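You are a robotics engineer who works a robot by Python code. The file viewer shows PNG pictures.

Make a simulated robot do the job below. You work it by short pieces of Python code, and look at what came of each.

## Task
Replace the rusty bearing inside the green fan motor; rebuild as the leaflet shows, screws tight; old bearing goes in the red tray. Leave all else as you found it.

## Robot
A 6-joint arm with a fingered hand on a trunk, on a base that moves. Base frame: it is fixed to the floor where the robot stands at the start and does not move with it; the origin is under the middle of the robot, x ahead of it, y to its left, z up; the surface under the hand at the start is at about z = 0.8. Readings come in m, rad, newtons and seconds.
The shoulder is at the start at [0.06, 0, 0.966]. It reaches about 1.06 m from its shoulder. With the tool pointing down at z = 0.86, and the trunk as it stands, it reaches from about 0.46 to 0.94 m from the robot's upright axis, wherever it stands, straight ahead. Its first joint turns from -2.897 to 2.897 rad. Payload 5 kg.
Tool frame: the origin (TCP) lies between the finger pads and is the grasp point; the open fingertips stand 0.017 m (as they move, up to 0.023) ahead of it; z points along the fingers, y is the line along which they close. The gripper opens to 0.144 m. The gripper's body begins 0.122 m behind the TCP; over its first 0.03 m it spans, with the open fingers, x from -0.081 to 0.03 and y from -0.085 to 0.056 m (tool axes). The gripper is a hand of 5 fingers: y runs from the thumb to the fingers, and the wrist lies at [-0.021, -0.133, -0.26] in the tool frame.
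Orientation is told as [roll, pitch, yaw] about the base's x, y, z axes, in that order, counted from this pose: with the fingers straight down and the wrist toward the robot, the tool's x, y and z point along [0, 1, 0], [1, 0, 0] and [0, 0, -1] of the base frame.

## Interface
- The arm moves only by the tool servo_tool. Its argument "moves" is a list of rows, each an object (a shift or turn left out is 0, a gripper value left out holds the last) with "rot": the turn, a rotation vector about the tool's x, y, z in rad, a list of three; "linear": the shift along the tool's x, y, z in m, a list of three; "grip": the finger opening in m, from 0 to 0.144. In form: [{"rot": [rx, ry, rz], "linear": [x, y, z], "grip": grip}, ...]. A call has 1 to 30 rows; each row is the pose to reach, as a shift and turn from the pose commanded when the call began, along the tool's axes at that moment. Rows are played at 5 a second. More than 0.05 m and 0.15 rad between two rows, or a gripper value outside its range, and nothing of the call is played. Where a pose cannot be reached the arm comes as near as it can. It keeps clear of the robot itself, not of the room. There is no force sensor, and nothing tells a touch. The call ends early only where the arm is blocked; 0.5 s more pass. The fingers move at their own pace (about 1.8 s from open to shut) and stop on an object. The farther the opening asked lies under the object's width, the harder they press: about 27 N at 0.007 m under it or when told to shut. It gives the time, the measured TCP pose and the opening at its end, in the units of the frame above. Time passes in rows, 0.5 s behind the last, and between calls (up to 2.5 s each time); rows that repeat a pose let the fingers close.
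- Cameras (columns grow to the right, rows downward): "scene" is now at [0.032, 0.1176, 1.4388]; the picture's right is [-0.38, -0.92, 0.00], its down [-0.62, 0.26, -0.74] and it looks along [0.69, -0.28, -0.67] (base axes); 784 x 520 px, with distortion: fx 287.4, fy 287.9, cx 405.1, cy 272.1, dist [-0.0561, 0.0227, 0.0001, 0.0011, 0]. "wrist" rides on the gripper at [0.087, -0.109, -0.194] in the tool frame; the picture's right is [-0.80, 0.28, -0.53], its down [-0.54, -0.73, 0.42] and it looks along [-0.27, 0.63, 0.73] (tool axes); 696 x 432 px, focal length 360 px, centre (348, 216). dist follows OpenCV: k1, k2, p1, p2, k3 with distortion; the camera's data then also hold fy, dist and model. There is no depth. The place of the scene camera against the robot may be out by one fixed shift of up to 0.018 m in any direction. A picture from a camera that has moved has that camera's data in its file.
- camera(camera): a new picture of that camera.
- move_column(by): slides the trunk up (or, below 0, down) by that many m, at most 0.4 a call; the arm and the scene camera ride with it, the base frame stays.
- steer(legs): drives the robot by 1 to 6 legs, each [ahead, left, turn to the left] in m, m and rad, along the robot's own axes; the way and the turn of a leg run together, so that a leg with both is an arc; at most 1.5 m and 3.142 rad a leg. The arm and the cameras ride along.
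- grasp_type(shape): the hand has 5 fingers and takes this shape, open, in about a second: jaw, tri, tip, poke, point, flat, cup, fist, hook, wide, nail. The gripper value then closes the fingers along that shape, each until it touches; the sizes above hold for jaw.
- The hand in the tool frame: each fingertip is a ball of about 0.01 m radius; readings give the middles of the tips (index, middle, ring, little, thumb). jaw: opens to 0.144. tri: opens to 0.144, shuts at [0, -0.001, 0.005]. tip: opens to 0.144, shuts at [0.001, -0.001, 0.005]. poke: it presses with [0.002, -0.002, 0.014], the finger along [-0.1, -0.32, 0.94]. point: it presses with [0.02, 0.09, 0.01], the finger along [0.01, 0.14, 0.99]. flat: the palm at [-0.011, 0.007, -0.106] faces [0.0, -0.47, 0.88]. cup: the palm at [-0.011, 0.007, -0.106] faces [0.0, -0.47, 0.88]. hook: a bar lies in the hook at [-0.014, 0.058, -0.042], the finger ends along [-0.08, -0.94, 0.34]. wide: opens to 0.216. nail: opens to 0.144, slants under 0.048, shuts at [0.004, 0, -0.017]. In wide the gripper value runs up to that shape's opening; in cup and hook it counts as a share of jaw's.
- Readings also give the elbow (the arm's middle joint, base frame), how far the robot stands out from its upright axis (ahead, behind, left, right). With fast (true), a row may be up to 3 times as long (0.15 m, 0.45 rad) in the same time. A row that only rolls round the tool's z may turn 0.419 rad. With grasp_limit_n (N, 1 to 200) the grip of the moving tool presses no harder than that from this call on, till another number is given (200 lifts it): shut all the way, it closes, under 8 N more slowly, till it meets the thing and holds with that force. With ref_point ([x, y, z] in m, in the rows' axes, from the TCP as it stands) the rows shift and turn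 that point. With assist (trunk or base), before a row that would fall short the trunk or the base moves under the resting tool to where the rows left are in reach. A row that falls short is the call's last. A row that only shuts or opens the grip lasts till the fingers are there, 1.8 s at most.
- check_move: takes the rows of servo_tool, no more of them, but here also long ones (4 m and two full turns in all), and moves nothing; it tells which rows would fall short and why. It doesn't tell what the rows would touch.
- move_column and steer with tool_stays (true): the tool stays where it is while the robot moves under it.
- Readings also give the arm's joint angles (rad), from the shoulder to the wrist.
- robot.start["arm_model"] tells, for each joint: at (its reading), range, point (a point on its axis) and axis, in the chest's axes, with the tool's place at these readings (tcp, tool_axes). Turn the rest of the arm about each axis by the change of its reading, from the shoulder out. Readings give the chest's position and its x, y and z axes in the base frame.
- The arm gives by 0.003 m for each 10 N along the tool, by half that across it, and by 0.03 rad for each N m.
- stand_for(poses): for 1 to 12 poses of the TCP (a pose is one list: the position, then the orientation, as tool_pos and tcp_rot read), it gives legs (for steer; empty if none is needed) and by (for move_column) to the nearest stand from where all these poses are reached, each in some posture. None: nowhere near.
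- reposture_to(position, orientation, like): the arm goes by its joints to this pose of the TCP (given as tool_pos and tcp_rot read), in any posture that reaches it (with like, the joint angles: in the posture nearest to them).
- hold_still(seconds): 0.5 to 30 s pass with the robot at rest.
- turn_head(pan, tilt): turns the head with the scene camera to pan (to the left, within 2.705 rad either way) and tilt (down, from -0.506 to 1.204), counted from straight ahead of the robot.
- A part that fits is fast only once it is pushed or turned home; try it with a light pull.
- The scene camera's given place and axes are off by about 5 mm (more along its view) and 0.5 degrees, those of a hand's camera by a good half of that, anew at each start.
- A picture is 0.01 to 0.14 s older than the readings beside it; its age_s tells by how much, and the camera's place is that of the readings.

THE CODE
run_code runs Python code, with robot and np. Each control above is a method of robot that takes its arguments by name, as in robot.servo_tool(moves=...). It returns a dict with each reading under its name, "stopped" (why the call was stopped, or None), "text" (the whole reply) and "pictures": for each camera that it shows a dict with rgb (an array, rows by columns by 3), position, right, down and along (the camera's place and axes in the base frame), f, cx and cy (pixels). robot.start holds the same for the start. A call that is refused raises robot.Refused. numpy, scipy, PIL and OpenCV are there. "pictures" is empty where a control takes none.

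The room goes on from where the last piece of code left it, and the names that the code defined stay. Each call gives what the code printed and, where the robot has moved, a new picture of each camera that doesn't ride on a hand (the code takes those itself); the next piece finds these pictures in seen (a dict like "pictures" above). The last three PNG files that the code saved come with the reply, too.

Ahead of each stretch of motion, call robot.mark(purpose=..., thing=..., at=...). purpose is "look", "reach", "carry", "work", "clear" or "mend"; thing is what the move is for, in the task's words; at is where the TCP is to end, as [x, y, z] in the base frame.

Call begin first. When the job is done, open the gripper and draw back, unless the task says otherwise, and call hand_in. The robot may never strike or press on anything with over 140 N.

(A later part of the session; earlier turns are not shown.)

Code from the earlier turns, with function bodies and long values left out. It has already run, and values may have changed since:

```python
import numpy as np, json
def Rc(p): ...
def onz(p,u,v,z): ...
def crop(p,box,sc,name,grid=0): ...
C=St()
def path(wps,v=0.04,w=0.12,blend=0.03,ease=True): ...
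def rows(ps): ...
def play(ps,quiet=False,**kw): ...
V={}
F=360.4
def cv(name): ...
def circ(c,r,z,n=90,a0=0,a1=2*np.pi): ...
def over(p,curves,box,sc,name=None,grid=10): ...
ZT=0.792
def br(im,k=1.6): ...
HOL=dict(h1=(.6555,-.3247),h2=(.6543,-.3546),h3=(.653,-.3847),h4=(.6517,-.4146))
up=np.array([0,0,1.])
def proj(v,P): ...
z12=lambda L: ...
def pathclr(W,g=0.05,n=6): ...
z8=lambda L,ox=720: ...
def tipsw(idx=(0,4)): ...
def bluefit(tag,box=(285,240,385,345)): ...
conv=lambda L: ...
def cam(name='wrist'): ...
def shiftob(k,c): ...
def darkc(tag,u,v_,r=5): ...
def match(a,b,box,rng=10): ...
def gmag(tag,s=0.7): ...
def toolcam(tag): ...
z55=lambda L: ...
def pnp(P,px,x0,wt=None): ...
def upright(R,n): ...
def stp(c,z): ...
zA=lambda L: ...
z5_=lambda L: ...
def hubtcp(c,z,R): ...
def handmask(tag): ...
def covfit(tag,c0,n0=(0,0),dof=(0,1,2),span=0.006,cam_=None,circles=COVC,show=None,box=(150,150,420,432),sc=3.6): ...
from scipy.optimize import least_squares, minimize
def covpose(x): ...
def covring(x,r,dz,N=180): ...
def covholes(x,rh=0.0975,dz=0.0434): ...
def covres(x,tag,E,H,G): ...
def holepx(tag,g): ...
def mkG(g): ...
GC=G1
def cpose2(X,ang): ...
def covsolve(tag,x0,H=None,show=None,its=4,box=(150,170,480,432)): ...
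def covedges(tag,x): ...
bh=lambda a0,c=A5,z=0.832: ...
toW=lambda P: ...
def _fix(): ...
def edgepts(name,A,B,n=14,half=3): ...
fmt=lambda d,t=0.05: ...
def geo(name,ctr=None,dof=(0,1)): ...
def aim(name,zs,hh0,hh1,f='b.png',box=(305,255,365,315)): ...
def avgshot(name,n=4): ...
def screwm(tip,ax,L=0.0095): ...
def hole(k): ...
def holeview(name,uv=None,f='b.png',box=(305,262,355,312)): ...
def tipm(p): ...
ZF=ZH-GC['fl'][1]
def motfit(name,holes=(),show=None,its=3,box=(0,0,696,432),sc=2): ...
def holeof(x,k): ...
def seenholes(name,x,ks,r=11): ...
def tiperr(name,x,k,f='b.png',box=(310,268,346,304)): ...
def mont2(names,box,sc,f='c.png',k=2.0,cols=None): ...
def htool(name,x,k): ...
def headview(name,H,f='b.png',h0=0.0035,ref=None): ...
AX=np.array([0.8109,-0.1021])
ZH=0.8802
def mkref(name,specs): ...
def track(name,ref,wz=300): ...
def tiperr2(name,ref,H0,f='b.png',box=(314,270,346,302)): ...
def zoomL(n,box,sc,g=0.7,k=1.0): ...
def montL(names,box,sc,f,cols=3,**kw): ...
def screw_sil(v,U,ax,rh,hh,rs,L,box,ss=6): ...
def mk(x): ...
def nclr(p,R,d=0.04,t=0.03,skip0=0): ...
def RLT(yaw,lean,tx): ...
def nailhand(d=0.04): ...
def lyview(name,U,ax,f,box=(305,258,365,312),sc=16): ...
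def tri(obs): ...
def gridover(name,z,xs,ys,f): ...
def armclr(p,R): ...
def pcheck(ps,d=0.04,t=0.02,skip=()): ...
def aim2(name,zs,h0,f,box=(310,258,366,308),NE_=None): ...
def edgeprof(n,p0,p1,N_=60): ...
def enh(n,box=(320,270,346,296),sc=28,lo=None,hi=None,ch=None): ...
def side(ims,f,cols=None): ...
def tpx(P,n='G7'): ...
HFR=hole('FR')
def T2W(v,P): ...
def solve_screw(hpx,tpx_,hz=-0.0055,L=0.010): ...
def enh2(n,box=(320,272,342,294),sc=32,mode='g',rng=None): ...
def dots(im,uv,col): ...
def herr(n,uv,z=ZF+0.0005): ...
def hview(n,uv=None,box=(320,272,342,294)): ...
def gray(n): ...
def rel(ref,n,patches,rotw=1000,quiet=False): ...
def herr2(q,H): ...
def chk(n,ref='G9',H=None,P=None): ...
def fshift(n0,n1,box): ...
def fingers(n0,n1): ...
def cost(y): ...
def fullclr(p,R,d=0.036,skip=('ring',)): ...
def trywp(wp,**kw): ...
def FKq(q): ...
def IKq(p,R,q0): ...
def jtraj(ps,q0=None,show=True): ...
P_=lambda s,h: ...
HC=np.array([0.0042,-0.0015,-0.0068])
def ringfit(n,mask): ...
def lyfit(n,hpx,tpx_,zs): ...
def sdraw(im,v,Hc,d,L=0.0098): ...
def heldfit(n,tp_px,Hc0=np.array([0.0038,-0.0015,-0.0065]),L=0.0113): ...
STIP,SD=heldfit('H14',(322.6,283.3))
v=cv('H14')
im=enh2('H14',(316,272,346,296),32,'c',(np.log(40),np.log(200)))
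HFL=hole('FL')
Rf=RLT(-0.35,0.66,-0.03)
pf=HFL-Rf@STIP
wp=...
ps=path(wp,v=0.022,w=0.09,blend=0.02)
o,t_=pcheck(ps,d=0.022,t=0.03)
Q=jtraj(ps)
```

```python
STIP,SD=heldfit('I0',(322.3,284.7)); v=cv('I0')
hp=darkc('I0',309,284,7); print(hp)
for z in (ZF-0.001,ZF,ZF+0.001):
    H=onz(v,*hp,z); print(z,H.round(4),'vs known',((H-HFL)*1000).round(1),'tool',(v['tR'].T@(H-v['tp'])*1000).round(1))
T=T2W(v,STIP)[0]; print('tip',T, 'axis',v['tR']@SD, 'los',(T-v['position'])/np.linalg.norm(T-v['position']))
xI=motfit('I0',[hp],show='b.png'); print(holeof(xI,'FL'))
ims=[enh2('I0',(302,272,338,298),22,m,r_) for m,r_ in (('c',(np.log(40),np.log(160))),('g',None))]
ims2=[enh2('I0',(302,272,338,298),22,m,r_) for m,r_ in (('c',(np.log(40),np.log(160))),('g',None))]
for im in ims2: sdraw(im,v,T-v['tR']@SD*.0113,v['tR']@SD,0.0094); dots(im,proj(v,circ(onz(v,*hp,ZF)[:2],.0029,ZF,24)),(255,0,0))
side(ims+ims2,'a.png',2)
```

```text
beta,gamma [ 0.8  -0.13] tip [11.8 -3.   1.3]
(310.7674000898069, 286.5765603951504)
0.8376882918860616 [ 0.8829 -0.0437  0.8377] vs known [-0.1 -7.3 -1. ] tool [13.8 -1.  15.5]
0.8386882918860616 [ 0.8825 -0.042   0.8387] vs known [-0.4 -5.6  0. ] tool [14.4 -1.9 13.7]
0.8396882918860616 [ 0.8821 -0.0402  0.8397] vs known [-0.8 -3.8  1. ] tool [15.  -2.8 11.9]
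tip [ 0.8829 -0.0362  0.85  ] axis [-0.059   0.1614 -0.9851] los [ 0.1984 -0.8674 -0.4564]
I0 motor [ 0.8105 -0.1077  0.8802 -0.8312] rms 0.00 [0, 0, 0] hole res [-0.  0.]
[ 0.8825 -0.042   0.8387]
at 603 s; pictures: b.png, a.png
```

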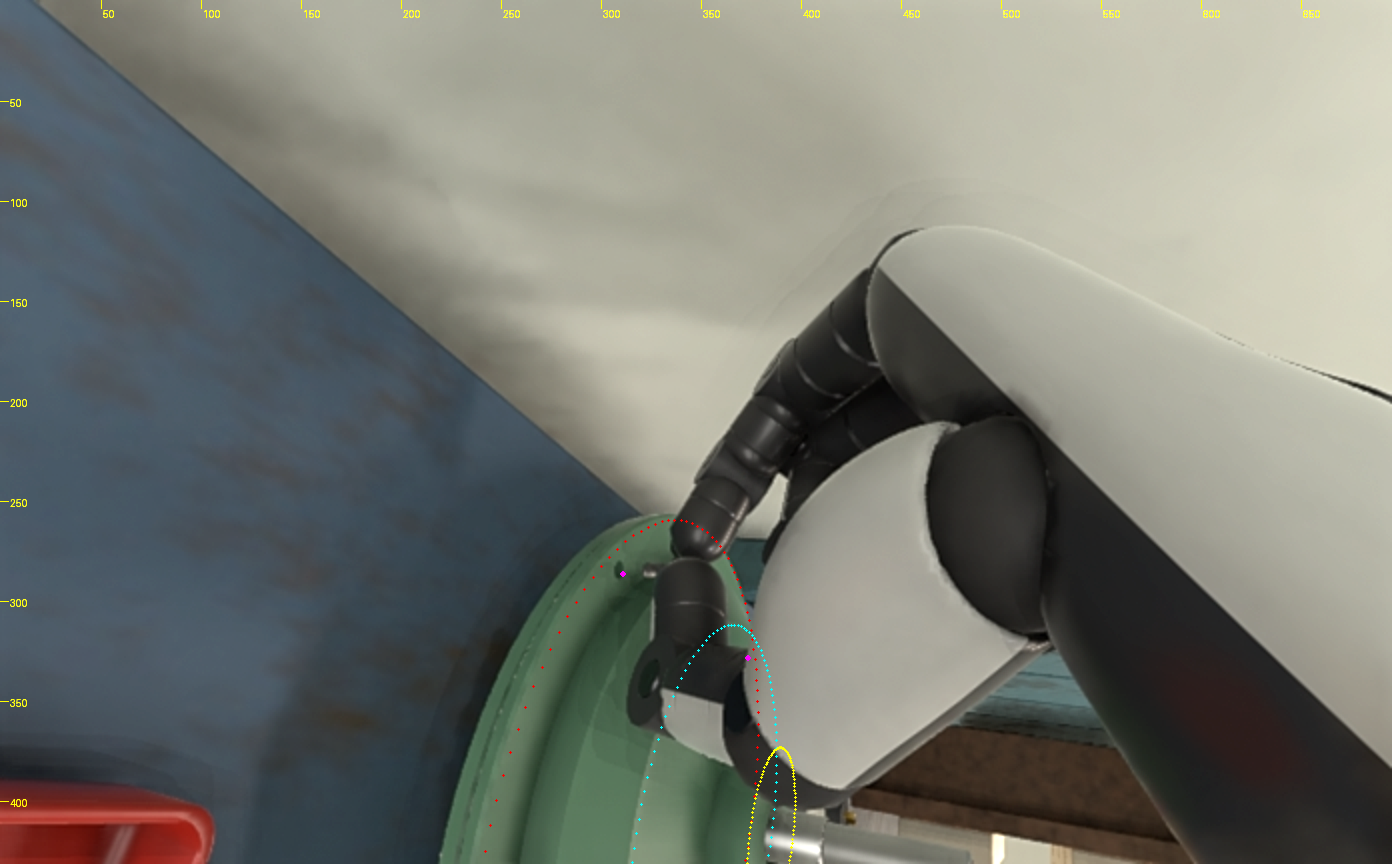

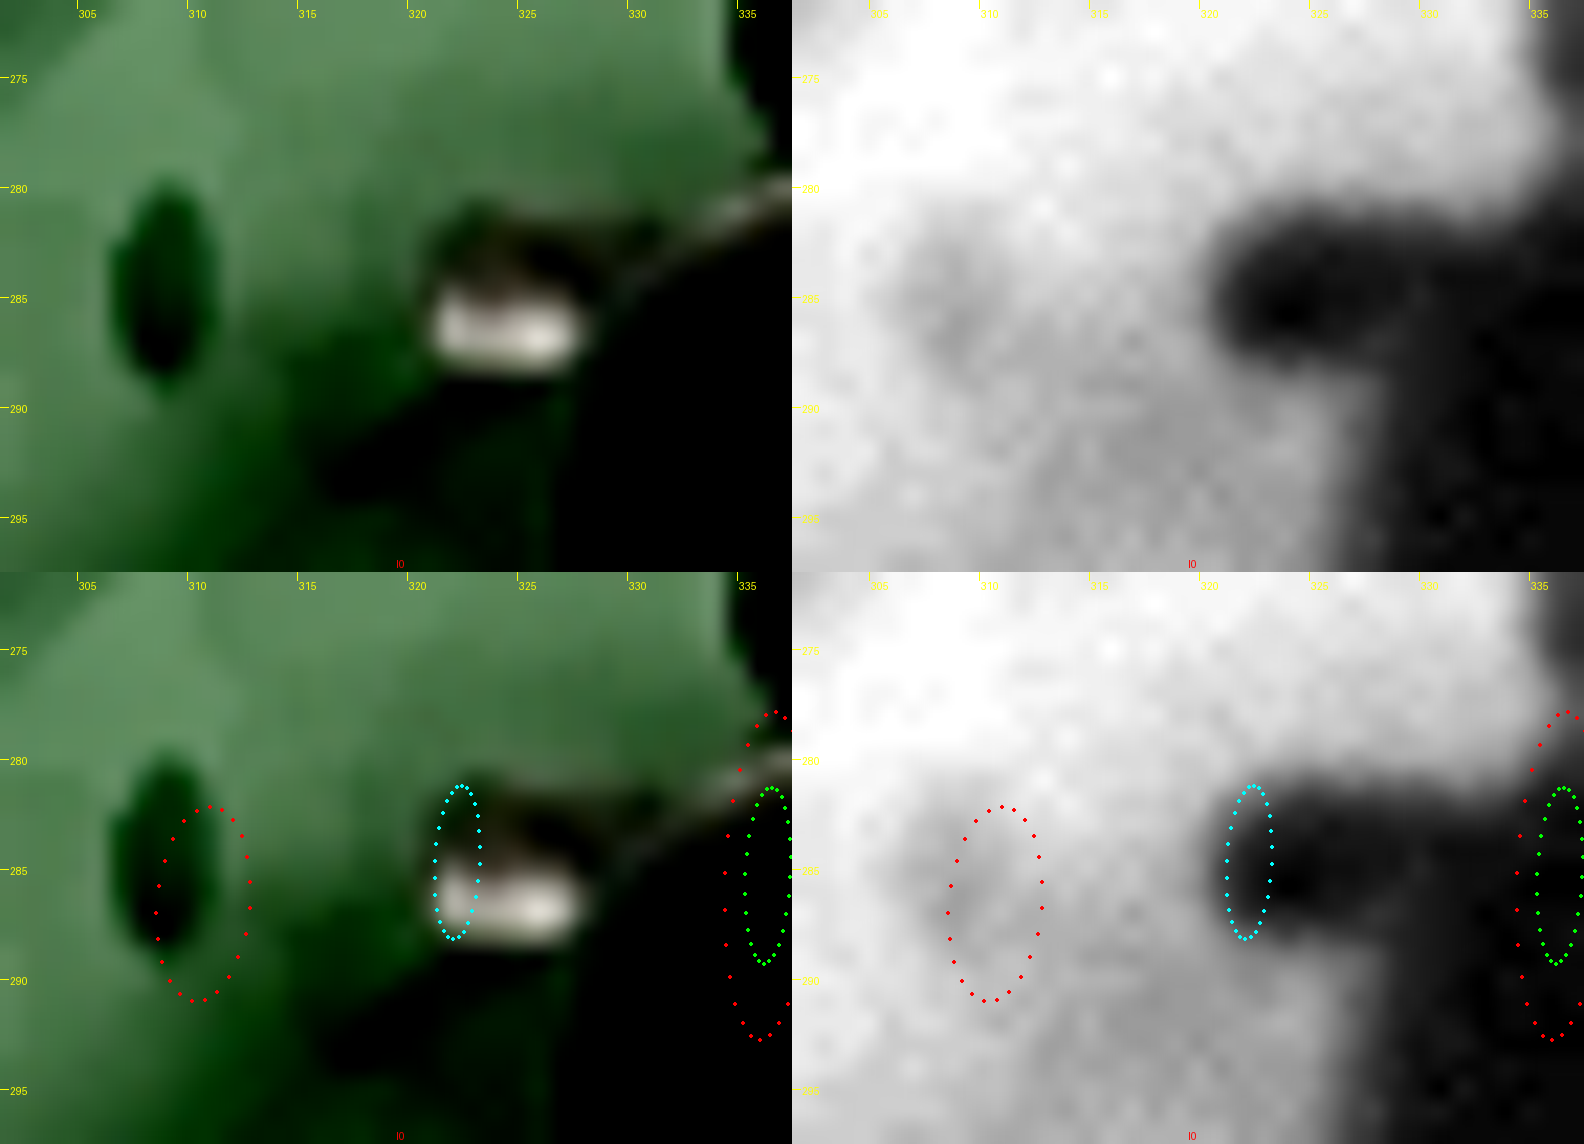

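```python
STIP,SD=heldfit('I0',(322.0,284.6)); hp=(308.9,284.3)
for z in (ZF-0.001,ZF,ZF+0.001):
    H=onz(v,*hp,z); print(z,H.round(4),'vs known',((H-HFL)*1000).round(1))
cur=[circ(AX,GC['fl'][0],ZF,300),circ(AX,.0865,ZF+.0113,200),circ(AX,GC['c2'][0],ZH-GC['c2'][1],200),circ(AX,GC['hub'][0],ZH,100),HFL]
br(over(v,cur,(210,245,450,432),6,None,20),1.4).save('a.png')
for n in ('E13','E14','E4'):
    vv=cv(n); hp_=darkc(n,*(((333.5,281) if n!='E4' else (319.5,292))),7); print(n,hp_,onz(vv,*hp_,ZF).round(4),(onz(vv,*hp_,ZF+.001)-onz(vv,*hp_,ZF)).round(4))
```

```text
beta,gamma [ 0.85 -0.16] tip [12.2 -3.3  0.8]
0.8376882918860616 [ 0.8836 -0.0407  0.8377] vs known [ 0.7 -4.3 -1. ]
0.8386882918860616 [ 0.8832 -0.0389  0.8387] vs known [ 0.3 -2.5  0. ]
0.8396882918860616 [ 0.8828 -0.0372  0.8397] vs known [-0.1 -0.8  1. ]
E13 (335.91829751470766, 282.17018849801894) [ 0.8827 -0.0379  0.8387] [-0.0001  0.0007  0.001 ]
E14 (335.8418208516887, 282.144140969163) [ 0.8827 -0.0378  0.8387] [-0.0001  0.0007  0.001 ]
E4 (319.61325403568395, 292.81976777116967) [ 0.8824 -0.0371  0.8387] [-0.0001  0.0007  0.001 ]
at 603 s; pictures: a.png
```

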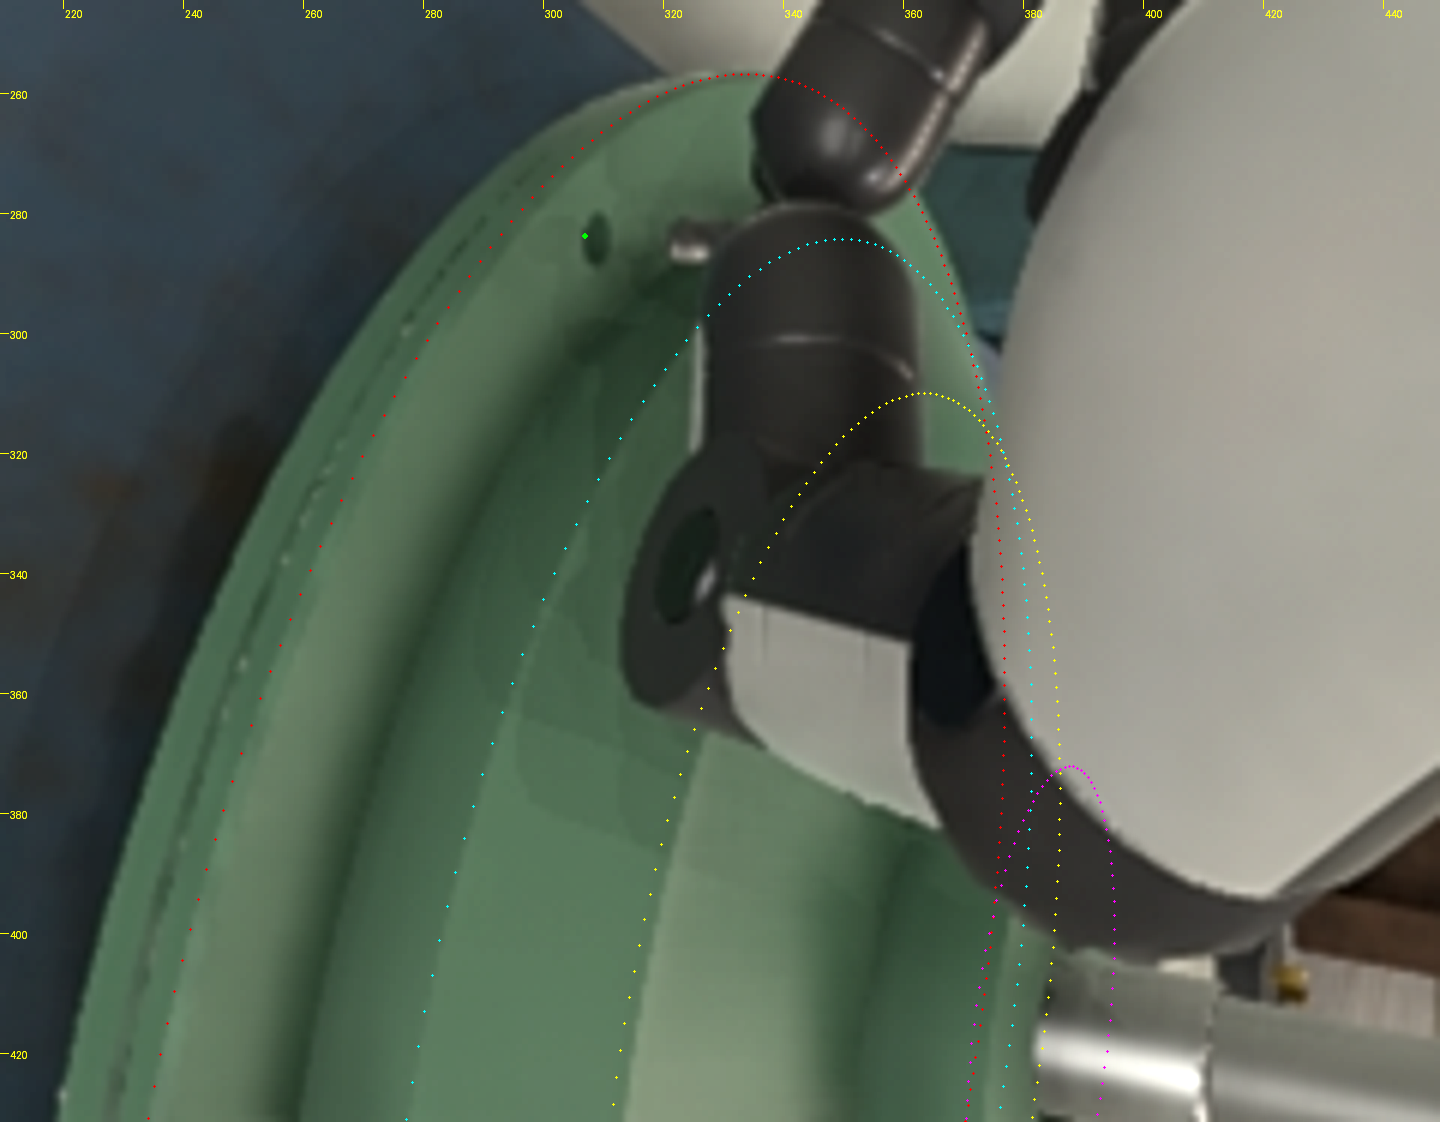

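```python
def onray(n,uv,z):
    v=cv(n); r=v['tR'].T@(Rc(v)@np.array([(uv[0]-347.5)/F,(uv[1]-215.5)/F,1])); o=v['tR'].T@(v['position']-v['tp']); return o+r*(z-o[2])/r[2]
STIP=onray('I0',(322.1,284.6),0.0024); SD=STIP-np.array([0.0038,-0.0015,-0.0065]); SD/=np.linalg.norm(SD); print(STIP,SD)
HI=onz(v,*hp,0.8395); e=HI-T2W(v,STIP)[0]; print(HI,e*1000)
p1=C.p+e+up*0.0025
play([(C.p+(p1-C.p)*0.6,C.R,0),(p1,C.R,0)],grasp_limit_n=5); avgshot('I1',10)
def iview(names,box=(310,274,334,296),sc=22,rng=(np.log(30),np.log(150))): side([enh2(n,box,sc,'c',rng) for n in names]+[enh2(n,box,sc,'g') for n in names],'a.png',len(names))
PI=[(300,272,ZF,8),(270,320,ZF,8),(240,390,ZF,8),(226,395,0.83,8),(255,315,0.83,8),(322,259,ZF,6),(290,365,.85,8),(316,405,.86,8),(410,420,0.9,8),(100,402,0.83,9),(60,392,.83,8),(150,117,ZT,9),(260,205,ZT,9),(170,355,ZT,14),(200,200,ZT,14)]
q=rel('I0','I1',PI); e=herr2(q,HI); iview(['I0','I1'])
```

```text
[ 0.0116 -0.0024  0.0024] [ 0.655  -0.0791  0.7515]
[ 0.8829 -0.0375  0.8395] [-0.3035 -0.269  -9.8228]
t 603.5 pos [ 0.8814 -0.0438  0.8511] rot [-0.662, -0.022, -0.33] w 0.0 err mm [-0.2  1.7  1.3] mrad [-1.1  2.2  1.6] 
I1 corr mm [ 0.28 -1.88  1.52] mrad [-2.3 -3.1 -0.7] patch res [0.85, 0.68, 0.42, 0.16, 0.21, 0.98, 0.77, 0.25, 0.2, 0.14, 0.32, 0.15, 0.2, 0.24, 0.42]
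hole px [317.31 282.57] tip px [322.1 284.6] hole-tip [ 0.9   0.98 -3.2 ]
at 604 s; pictures: scene, a.png
```

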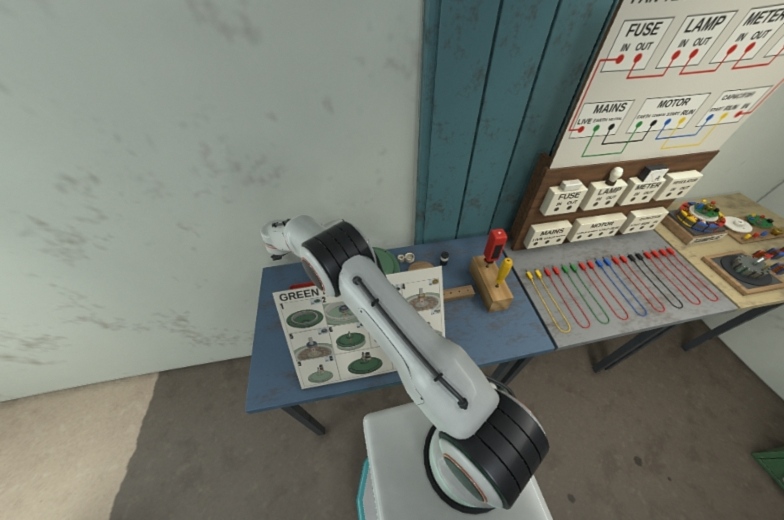

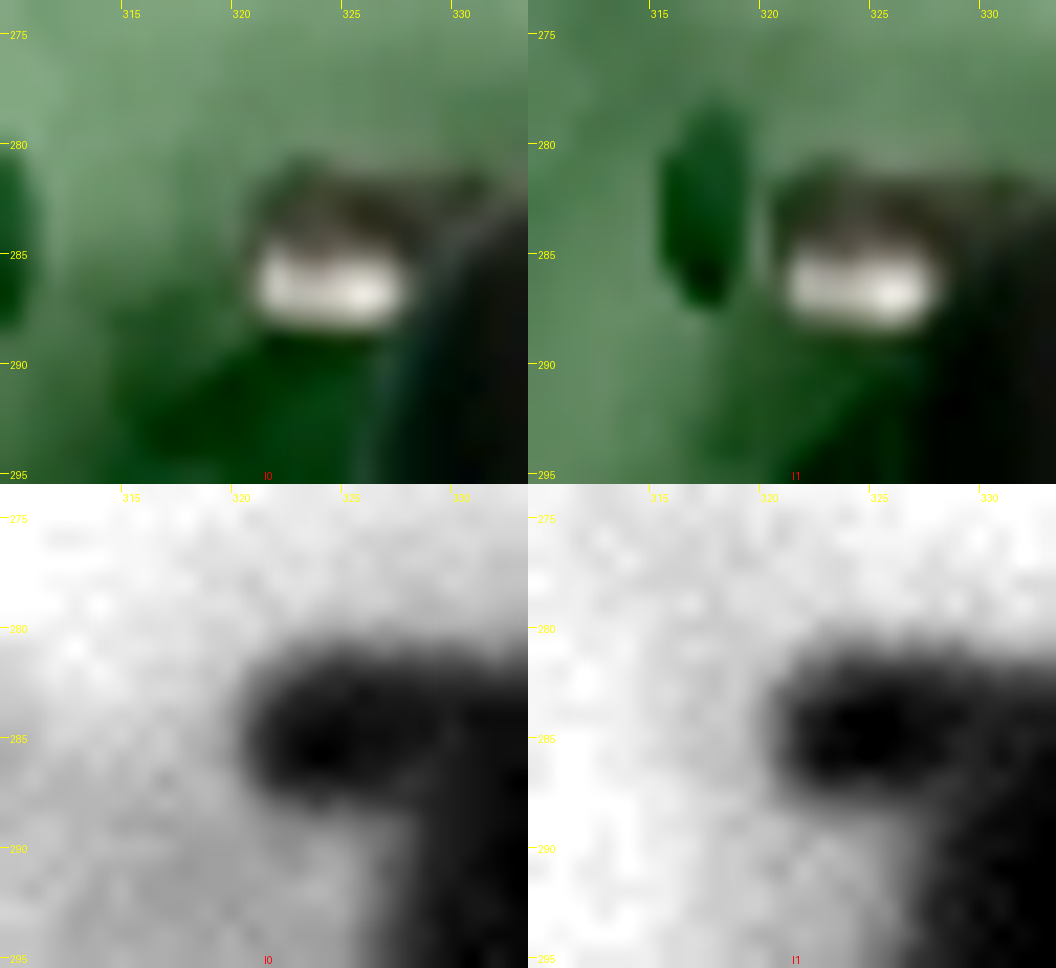

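```python
p1=C.p+np.array([0.0009,0.0012,-0.0024])
play([(C.p+np.array([0.0009,0.0012,-0.001]),C.R,0),(p1,C.R,0)],grasp_limit_n=5); avgshot('I2',10)
PI=[p for i,p in enumerate(PI) if i not in (0,1,5,6)]
q=rel('I0','I2',PI); e=herr2(q,HI); print('tip shift',fshift('I1','I2',(323,279,330,290))); fingers('I1','I2'); iview(['I1','I2'])
```

```text
t 604.3 pos [ 0.8828 -0.0445  0.8493] rot [-0.662, -0.022, -0.33] w 0.0 err mm [ 0.3 -0.2  1.9] mrad [-1.1  2.2  1.6] 
I2 corr mm [-0.09 -0.74  0.2 ] mrad [ 2.2 -3.3 -0.1] patch res [0.38, 0.13, 0.32, 0.22, 0.37, 0.17, 0.35, 0.18, 0.21, 0.22, 0.42]
hole px [321.53 284.65] tip px [322.1 284.6] hole-tip [-0.06  0.01 -0.4 ]
tip shift [-0.01  0.03]
I1 I2 index [ 0.   -0.01] thumb [-0.03 -0.02]
at 604 s; pictures: scene, a.png
```

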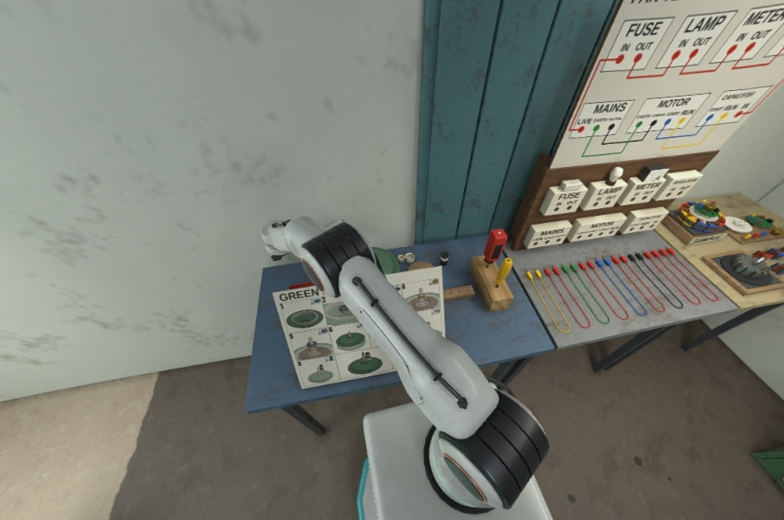

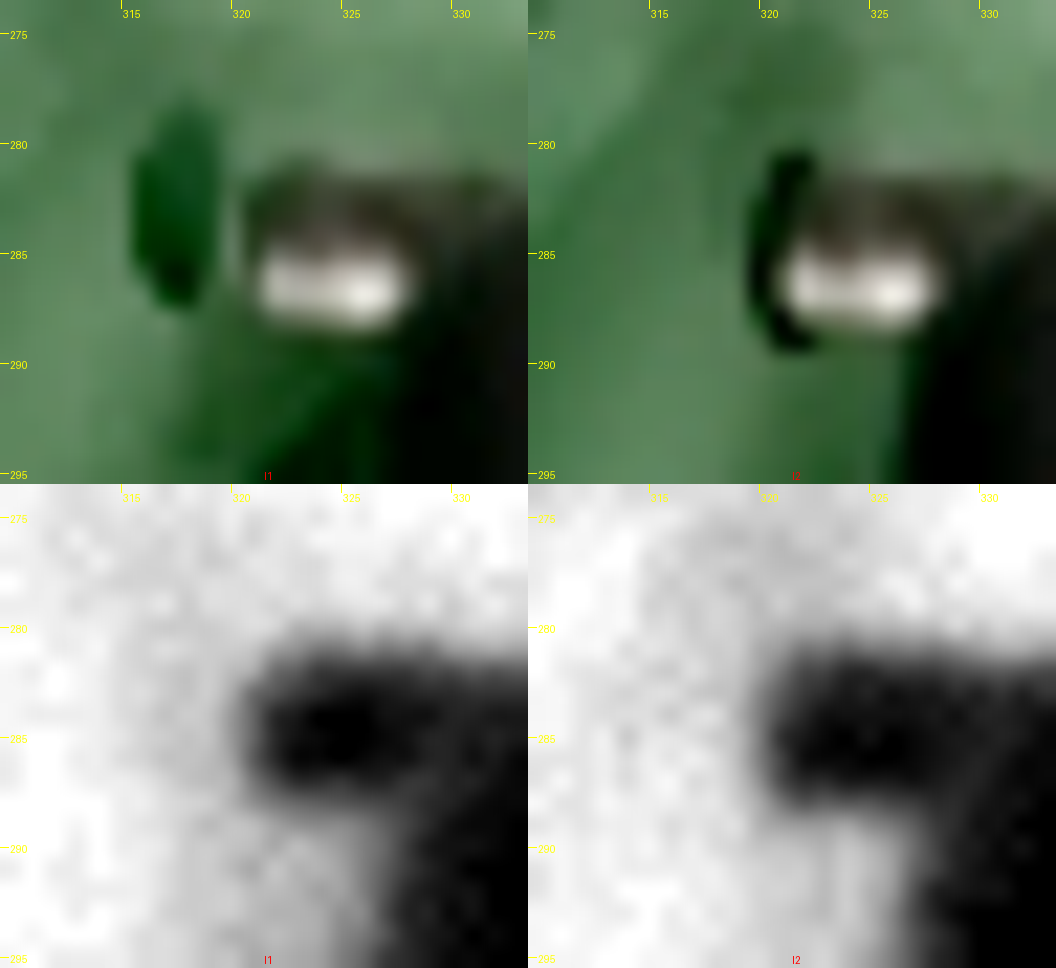

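```python
play([(C.p-up*0.0012,C.R,0)],grasp_limit_n=5); avgshot('I3',10)
q=rel('I0','I3',PI); e=herr2(q,HI); print('tip shift',fshift('I1','I3',(324,279,330,290))); fingers('I1','I3'); iview(['I2','I3'])
```

```text
t 604.7 pos [ 0.8821 -0.0452  0.8478] rot [-0.662, -0.022, -0.33] w 0.0 err mm [-0.4 -0.9  1.6] mrad [-1.1  2.2  1.6] 
I3 corr mm [ 0.07 -0.82  1.02] mrad [ 1.1 -3.1 -0.8] patch res [0.35, 0.15, 0.17, 0.3, 0.34, 0.17, 0.36, 0.16, 0.19, 0.23, 0.44]
hole px [322.63 284.35] tip px [322.1 284.6] hole-tip [ 0.2  -0.06  0.32]
tip shift [0.03 0.07]
I1 I3 index [ 0.01 -0.  ] thumb [ 0.01 -0.01]
at 605 s; pictures: scene, a.png
```

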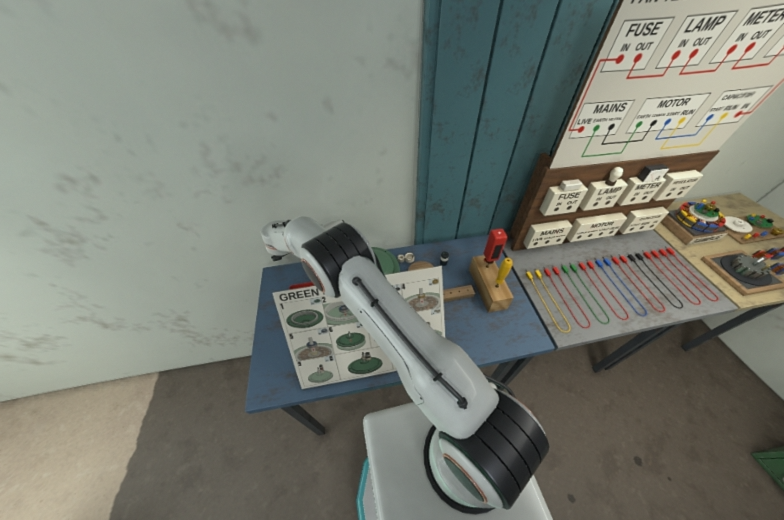

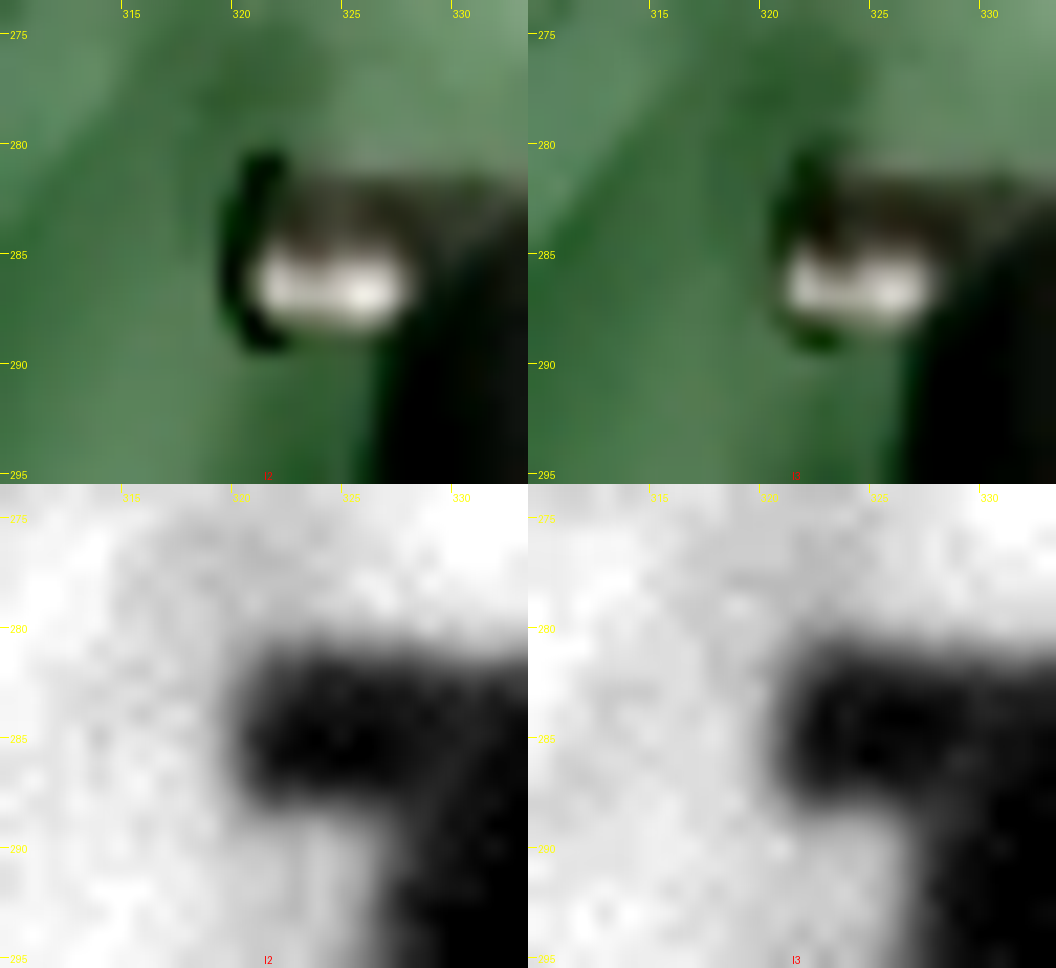

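```python
play([(C.p-up*0.0012,C.R,0)],grasp_limit_n=5); avgshot('I4',10)
q=rel('I0','I4',PI); e=herr2(q,HI); print('tip shift',fshift('I1','I4',(325,279,330,290))); fingers('I1','I4'); iview(['I3','I4'])
```

```text
t 605.2 pos [ 0.884  -0.0448  0.8459] rot [-0.662, -0.022, -0.33] w 0.0 err mm [ 1.5 -0.5  0.9] mrad [-1.1  2.2  1.6] 
I4 corr mm [-0.83 -0.82  0.77] mrad [ 1.9 -3.6 -0.3] patch res [0.42, 0.18, 0.21, 0.27, 0.35, 0.14, 0.33, 0.13, 0.23, 0.23, 0.48]
hole px [324.69 284.08] tip px [322.1 284.6] hole-tip [ 0.49 -0.21  1.68]
tip shift [-0.31  0.15]
I1 I4 index [ 0. -0.] thumb [ 0.   -0.01]
at 605 s; pictures: scene, a.png
```

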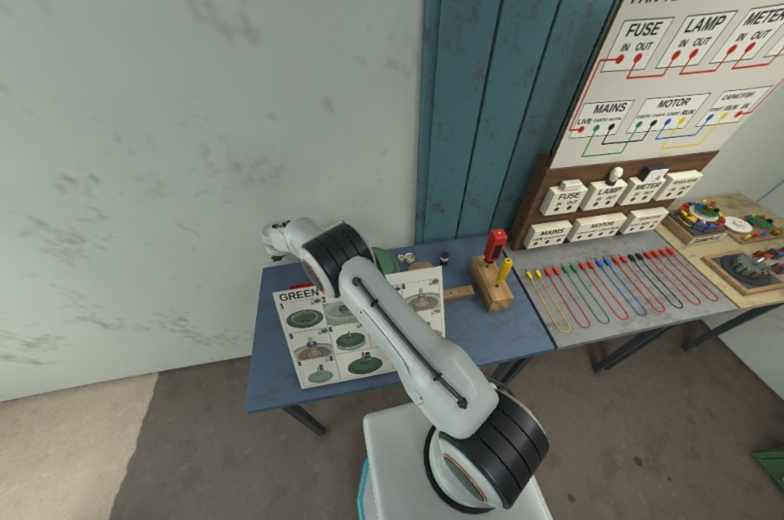

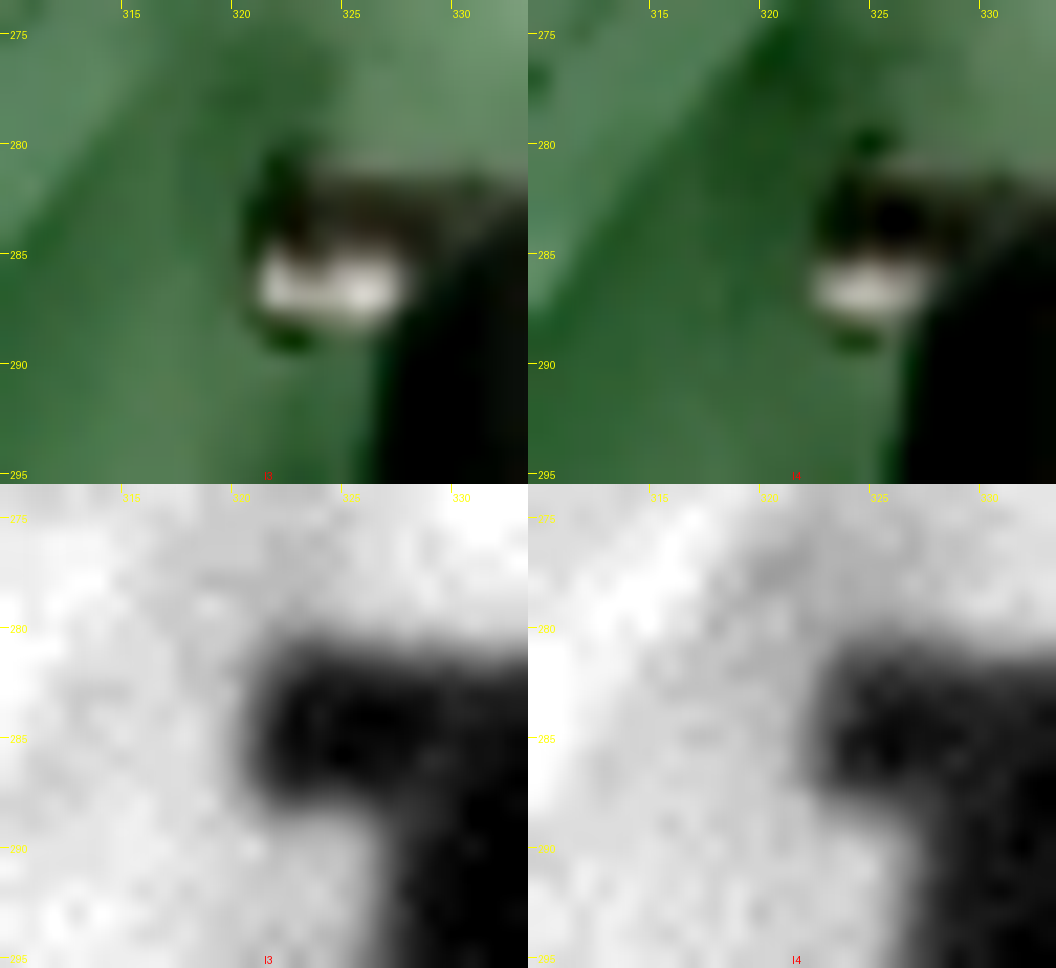

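```python
p0=C.p.copy()
play([(p0+[0.0003,0,-0.0015],C.R,0),(p0+[0.0003,0,-0.003],C.R,0)],grasp_limit_n=5); avgshot('I5',8)
q=rel('I0','I5',PI); e=herr2(q,HI); fingers('I1','I5'); iview(['I4','I5'],(314,272,342,296),18)
```

```text
t 605.9 pos [ 0.8822 -0.0441  0.8436] rot [-0.662, -0.022, -0.33] w 0.0001 err mm [-0.6  0.2  1.6] mrad [-1.1  2.2  1.6] 
I5 corr mm [ 0.71 -1.49  0.82] mrad [ 1.7 -3.2  1.3] patch res [0.49, 0.23, 0.32, 0.38, 0.53, 0.14, 0.41, 0.2, 0.28, 0.25, 0.44]
hole px [327.84 285.13] tip px [322.1 284.6] hole-tip [-0.07 -0.17  4.07]
I1 I5 index [-0.44 -0.39] thumb [-0.12  0.9 ]
at 606 s; pictures: scene, a.png
```

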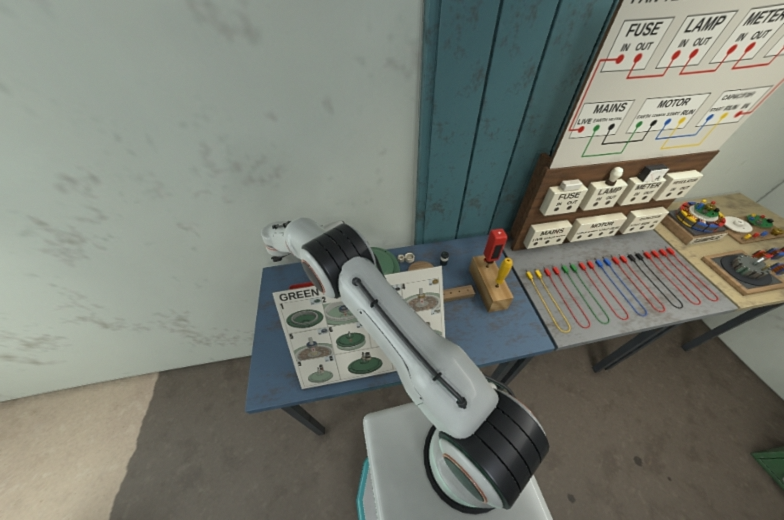

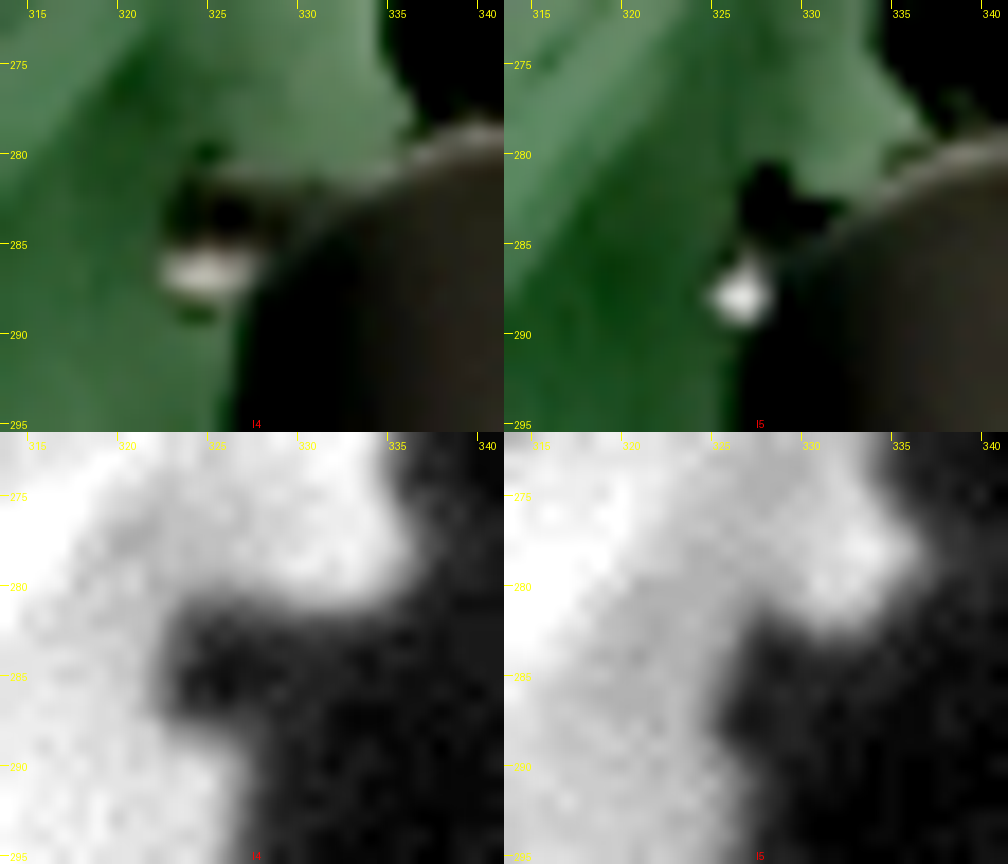

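```python
robot.mark(purpose='clear',thing='screw in the far left hole',at=(C.p+up*0.03).tolist())
play([(C.p,C.R,0.012)],grasp_limit_n=5); avgshot('I6',8); tipsw()
q=rel('I0','I6',PI); e=herr2(q,HI)
im=enh2('I6',(316,268,352,300),24,'c',(np.log(20),np.log(170))); im2=enh2('I6',(316,268,352,300),24,'c',(np.log(20),np.log(170))); sdraw(im2,q,HI+up*0.0054,-up,0.0035); side([im,im2],'a.png')
```

```text
t 607.4 pos [ 0.8824 -0.044   0.8438] rot [-0.661, -0.024, -0.33] w 0.0114 err mm [-0.4  0.3  1.8] mrad [-0.8 -0.   1.6] 
tips [[902.0, -37.8, 853.3], [870.3, -26.2, 855.3]] tool [[4.0, 16.8, -14.7], [2.9, -16.9, -17.3]]
I6 corr mm [ 0.45 -1.38  0.34] mrad [ 1.8 -2.4  1.7] patch res [0.39, 0.21, 0.33, 0.41, 0.45, 0.15, 0.48, 0.2, 0.28, 0.25, 0.47]
hole px [328.38 285.14] tip px [322.1 284.6] hole-tip [-0.01 -0.36  4.36]
at 607 s; pictures: scene, a.png
```

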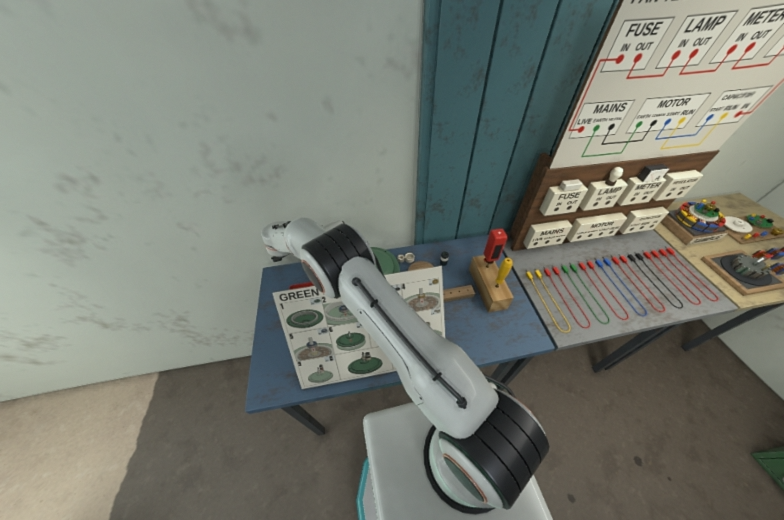

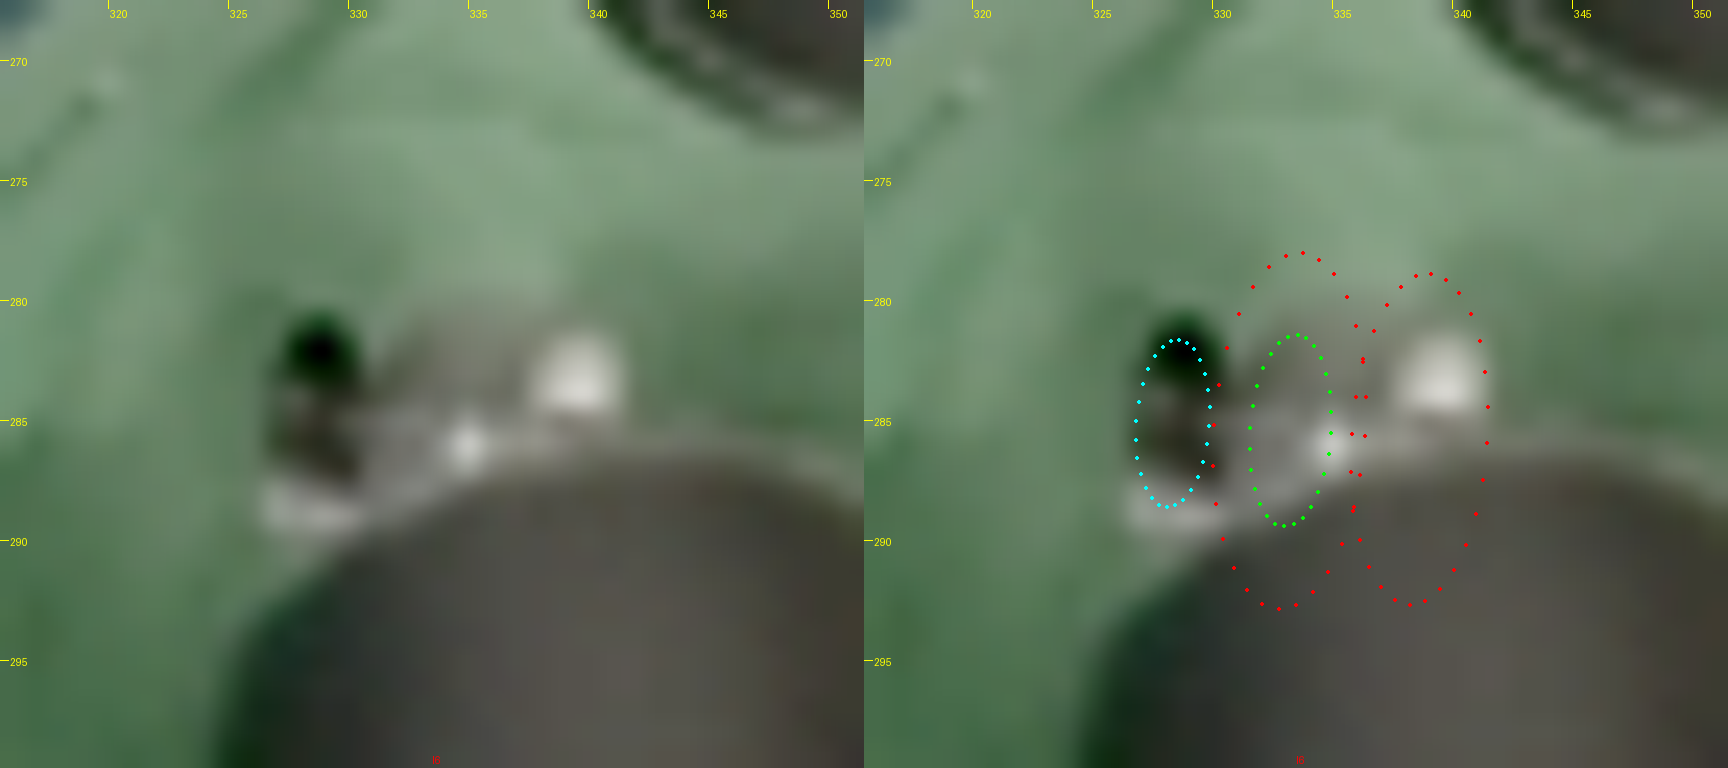

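```python
def IKall(p,R):
    out=[]
    for q4 in (-2.2,-0.8,0.8,2.2):
      for q5 in (0.9,-0.9):
        for q6 in (-2,0,2):
            q=IKq(p,R,[0.2,0.9,0,1.6,q4,q5,q6]); a,b=FKq(q)
            if np.linalg.norm(a-p)>1e-4 or not 0.04<q[3]<2.56: continue
            q[4:]=(q[4:]+np.pi)%(2*np.pi)-np.pi
            if not any(np.abs(q-o).max()<0.01 for o in out): out.append(q)
            break
      if len(out)>=2: break
    return out
def qs(p,R): return ' '.join(str(q[4:].round(1).tolist()) for q in IKall(p,R))
HNR=hole('NR'); ST2=np.array([0.0116,-0.0024,0.0024]); ST3=np.array([0.0082,-0.002,0.0039])
print('NR')
for yaw in (-3.2,-3.4,-3.6,-3.8,-4.0,-4.3):
    R=RLT(yaw,0.62,-0.03); p=HNR-up*0.004-R@ST2; c=fullclr(p,R,0.03); print(yaw,{k:int(x*1000) for k,x in c.items() if x<0.025},qs(p,R))
print('A'); HA=np.array([0.7364,-0.2917,0.8273])
for yaw in (-2.45,):
    R=RLT(yaw,-0.56,0); p=HA-R@HC; c=fullclr(p,R); print(yaw,{k:int(x*1000) for k,x in c.items() if x<0.025},qs(p,R))
print('h1')
for yaw in np.arange(-4.2,1.0,0.3):
    R=RLT(yaw,0.4,-0.03); p=np.r_[HOL['h1'],0.828]-R@HC; c=fullclr(p,R,skip=('rackb',)); m=min(c.values())
    if m>-0.01: print(round(yaw,1),{k:int(x*1000) for k,x in c.items() if x<0.025},qs(p,R))
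print('FR')
for yaw in (0.7,0.9,1.1):
  for lean in (0.2,0.3):
    R=RLT(yaw,lean,-0.03); p=HFR-up*0.004-R@ST3; c=fullclr(p,R,0.03); los=p+R@np.array([0.087,-0.109,-0.194])-HFR; print(yaw,lean,{k:int(x*1000) for k,x in c.items() if x<0.025},'v %.2f'%(-(los[:2]@(HFR[:2]-AX))/0.0975/los[2]),qs(p,R))
print(C.last['joint angles'])
```

```text
NR
-3.2 {'wall': 16, 'dome': -1} [-2.0, -2.1, 0.3] [-0.3, 2.1, 2.0]
-3.4 {'dome': 1} [-2.0, -2.0, 0.3] [-0.1, 2.0, 2.2]
-3.6 {'dome': 3} [0.1, 1.8, 2.3] [-2.0, -1.8, 0.3]
-3.8 {'dome': 6} [0.3, 1.6, 2.4] [-1.9, -1.6, 0.2]
-4.0 {'dome': 6} [0.5, 1.4, 2.5] [-1.8, -1.4, 0.2]
-4.3 {'dome': 3} [0.8, 1.2, 2.6] [-1.7, -1.2, 0.1]
A
-2.45 {'ringf': 9} [-1.2, 1.4, 3.0] [2.7, -1.4, 0.6]
h1
-4.2 {'red': -9, 'yel': -8} [0.3, 1.4, 2.7] [-2.1, -1.4, 0.3]
-3.3 {'red': 9} [-0.4, 1.9, 2.1] [-2.4, -1.9, 0.2]
-3.0 {} [-0.6, 1.9, 1.9] [-2.5, -1.9, 0.0]
-2.7 {} [-0.7, 1.9, 1.8] [-2.7, -1.9, -0.1]
-2.4 {} [-0.9, 1.8, 1.7] [-2.9, -1.8, -0.3]
-2.1 {} [-0.9, 1.7, 1.6] [-3.1, -1.7, -0.5]
-1.8 {} [-1.0, 1.5, 1.6] [3.0, -1.5, -0.7]
-1.5 {} [-1.2, 1.3, 1.6] [2.7, -1.3, -0.8]
-1.2 {'arm_leaf': 22} [-1.3, 1.1, 1.6] [2.4, -1.1, -0.9]
0.3 {'leaf': -5} [2.8, 0.7, 2.4] [-0.0, -0.7, -0.4]
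0.6 {} [-0.6, -0.7, -0.2] [2.2, 0.7, 2.6]
0.9 {} [1.7, 0.7, 2.8] [-1.1, -0.7, 0.0]
FR
0.7 0.2 {'wall': 18, 'dome': 5} v 0.70 [1.3, 0.4, -2.2] [-1.6, -0.4, 1.1]
0.7 0.3 {'dome': 3} v 0.86 [1.6, 0.3, -2.6]
0.9 0.2 {'wall': 18, 'dome': 2} v 0.56 [1.1, 0.6, -2.3] [-1.8, -0.6, 1.2]
0.9 0.3 {'dome': 0} v 0.71 [1.3, 0.5, -2.5] [-1.6, -0.5, 0.9]
1.1 0.2 {'wall': 20, 'dome': 0} v 0.40 [0.9, 0.8, -2.4] [-1.9, -0.8, 1.2]
1.1 0.3 {'dome': -2} v 0.53 [1.1, 0.7, -2.6] [-1.7, -0.7, 0.9]
[-0.501, 1.19, 0.0, 1.002, -1.421, 1.363, 0.777]
at 607 s; pictures: none, as the robot has not moved
```

```python
RA=RLT(-2.42,-0.58,-0.02); pA=HA-RA@HC; phA=pA-RA[:,2]*0.010+up*0.001
wp=[(C.p+up*0.008,C.R,0.016),(C.p+[-0.002,0,0.05],RLT(-0.35,0.6,0),0.018),(np.array([0.85,-0.075,0.985]),RLT(-0.55,0.4,0.05),0.018),(np.array([0.775,-0.19,0.985]),RLT(-1.3,0.1,0.05),0.018),(np.array([0.74,-0.275,0.91]),RLT(-2.2,-0.35,0),0.018),(phA+up*0.02,RA,0.018),(phA,RA,0.018)]
ps=path(wp,v=0.035,w=0.125,blend=0.02); o,t_=pcheck(ps,d=0.038,t=0.03); Q=jtraj(ps); print(Q[:,4:].round(2).T)
print(robot.check_move(moves=rows(ps+[(pA,RA,0.018)]))['text'][:200])
```

```text
24 {'wall': (0.017, [0.882, -0.044, 0.859]), 'dome': (0.014, [0.882, -0.044, 0.859]), 'ring': (0.013, [0.732, -0.289, 0.829])} every row is in reach
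end [-0.22  0.92  0.    1.65 -1.22  1.41  3.  ] min|q5| 1.34 max step [0.03 0.09 0.   0.06 0.06 0.02 0.16] q4 range -1.42 -1.05 q6 range 0.75 3.0
[[-1.42 -1.4  -1.35 -1.29 -1.23 -1.17 -1.16 -1.15 -1.13 -1.12 -1.09 -1.07 -1.05 -1.07 -1.09 -1.11 -1.12 -1.13 -1.13 -1.13 -1.12 -1.16 -1.19 -1.22
  -1.22]
 [ 1.36  1.36  1.34  1.34  1.35  1.35  1.36  1.36  1.36  1.36  1.35  1.35  1.34  1.34  1.34  1.34  1.35  1.36  1.36  1.37  1.38  1.38  1.4   1.42
   1.41]
 [ 0.78  0.76  0.75  0.77  0.79  0.81  0.9   1.    1.1   1.2   1.29  1.39  1.49  1.63  1.77  1.9   2.03  2.16  2.29  2.41  2.53  2.69  2.84  2.98
   3.  ]]
every row is in reach
fingertips at the last pose, as now bent (base frame): [[0.72, -0.3, 0.836], [0.709, -0.253, 0.872], [0.697, -0.231, 0.868], [0.686, -0.216, 0.866], [0.744, -0.277, 0.836]]
at 607 s; pictures: scene
```

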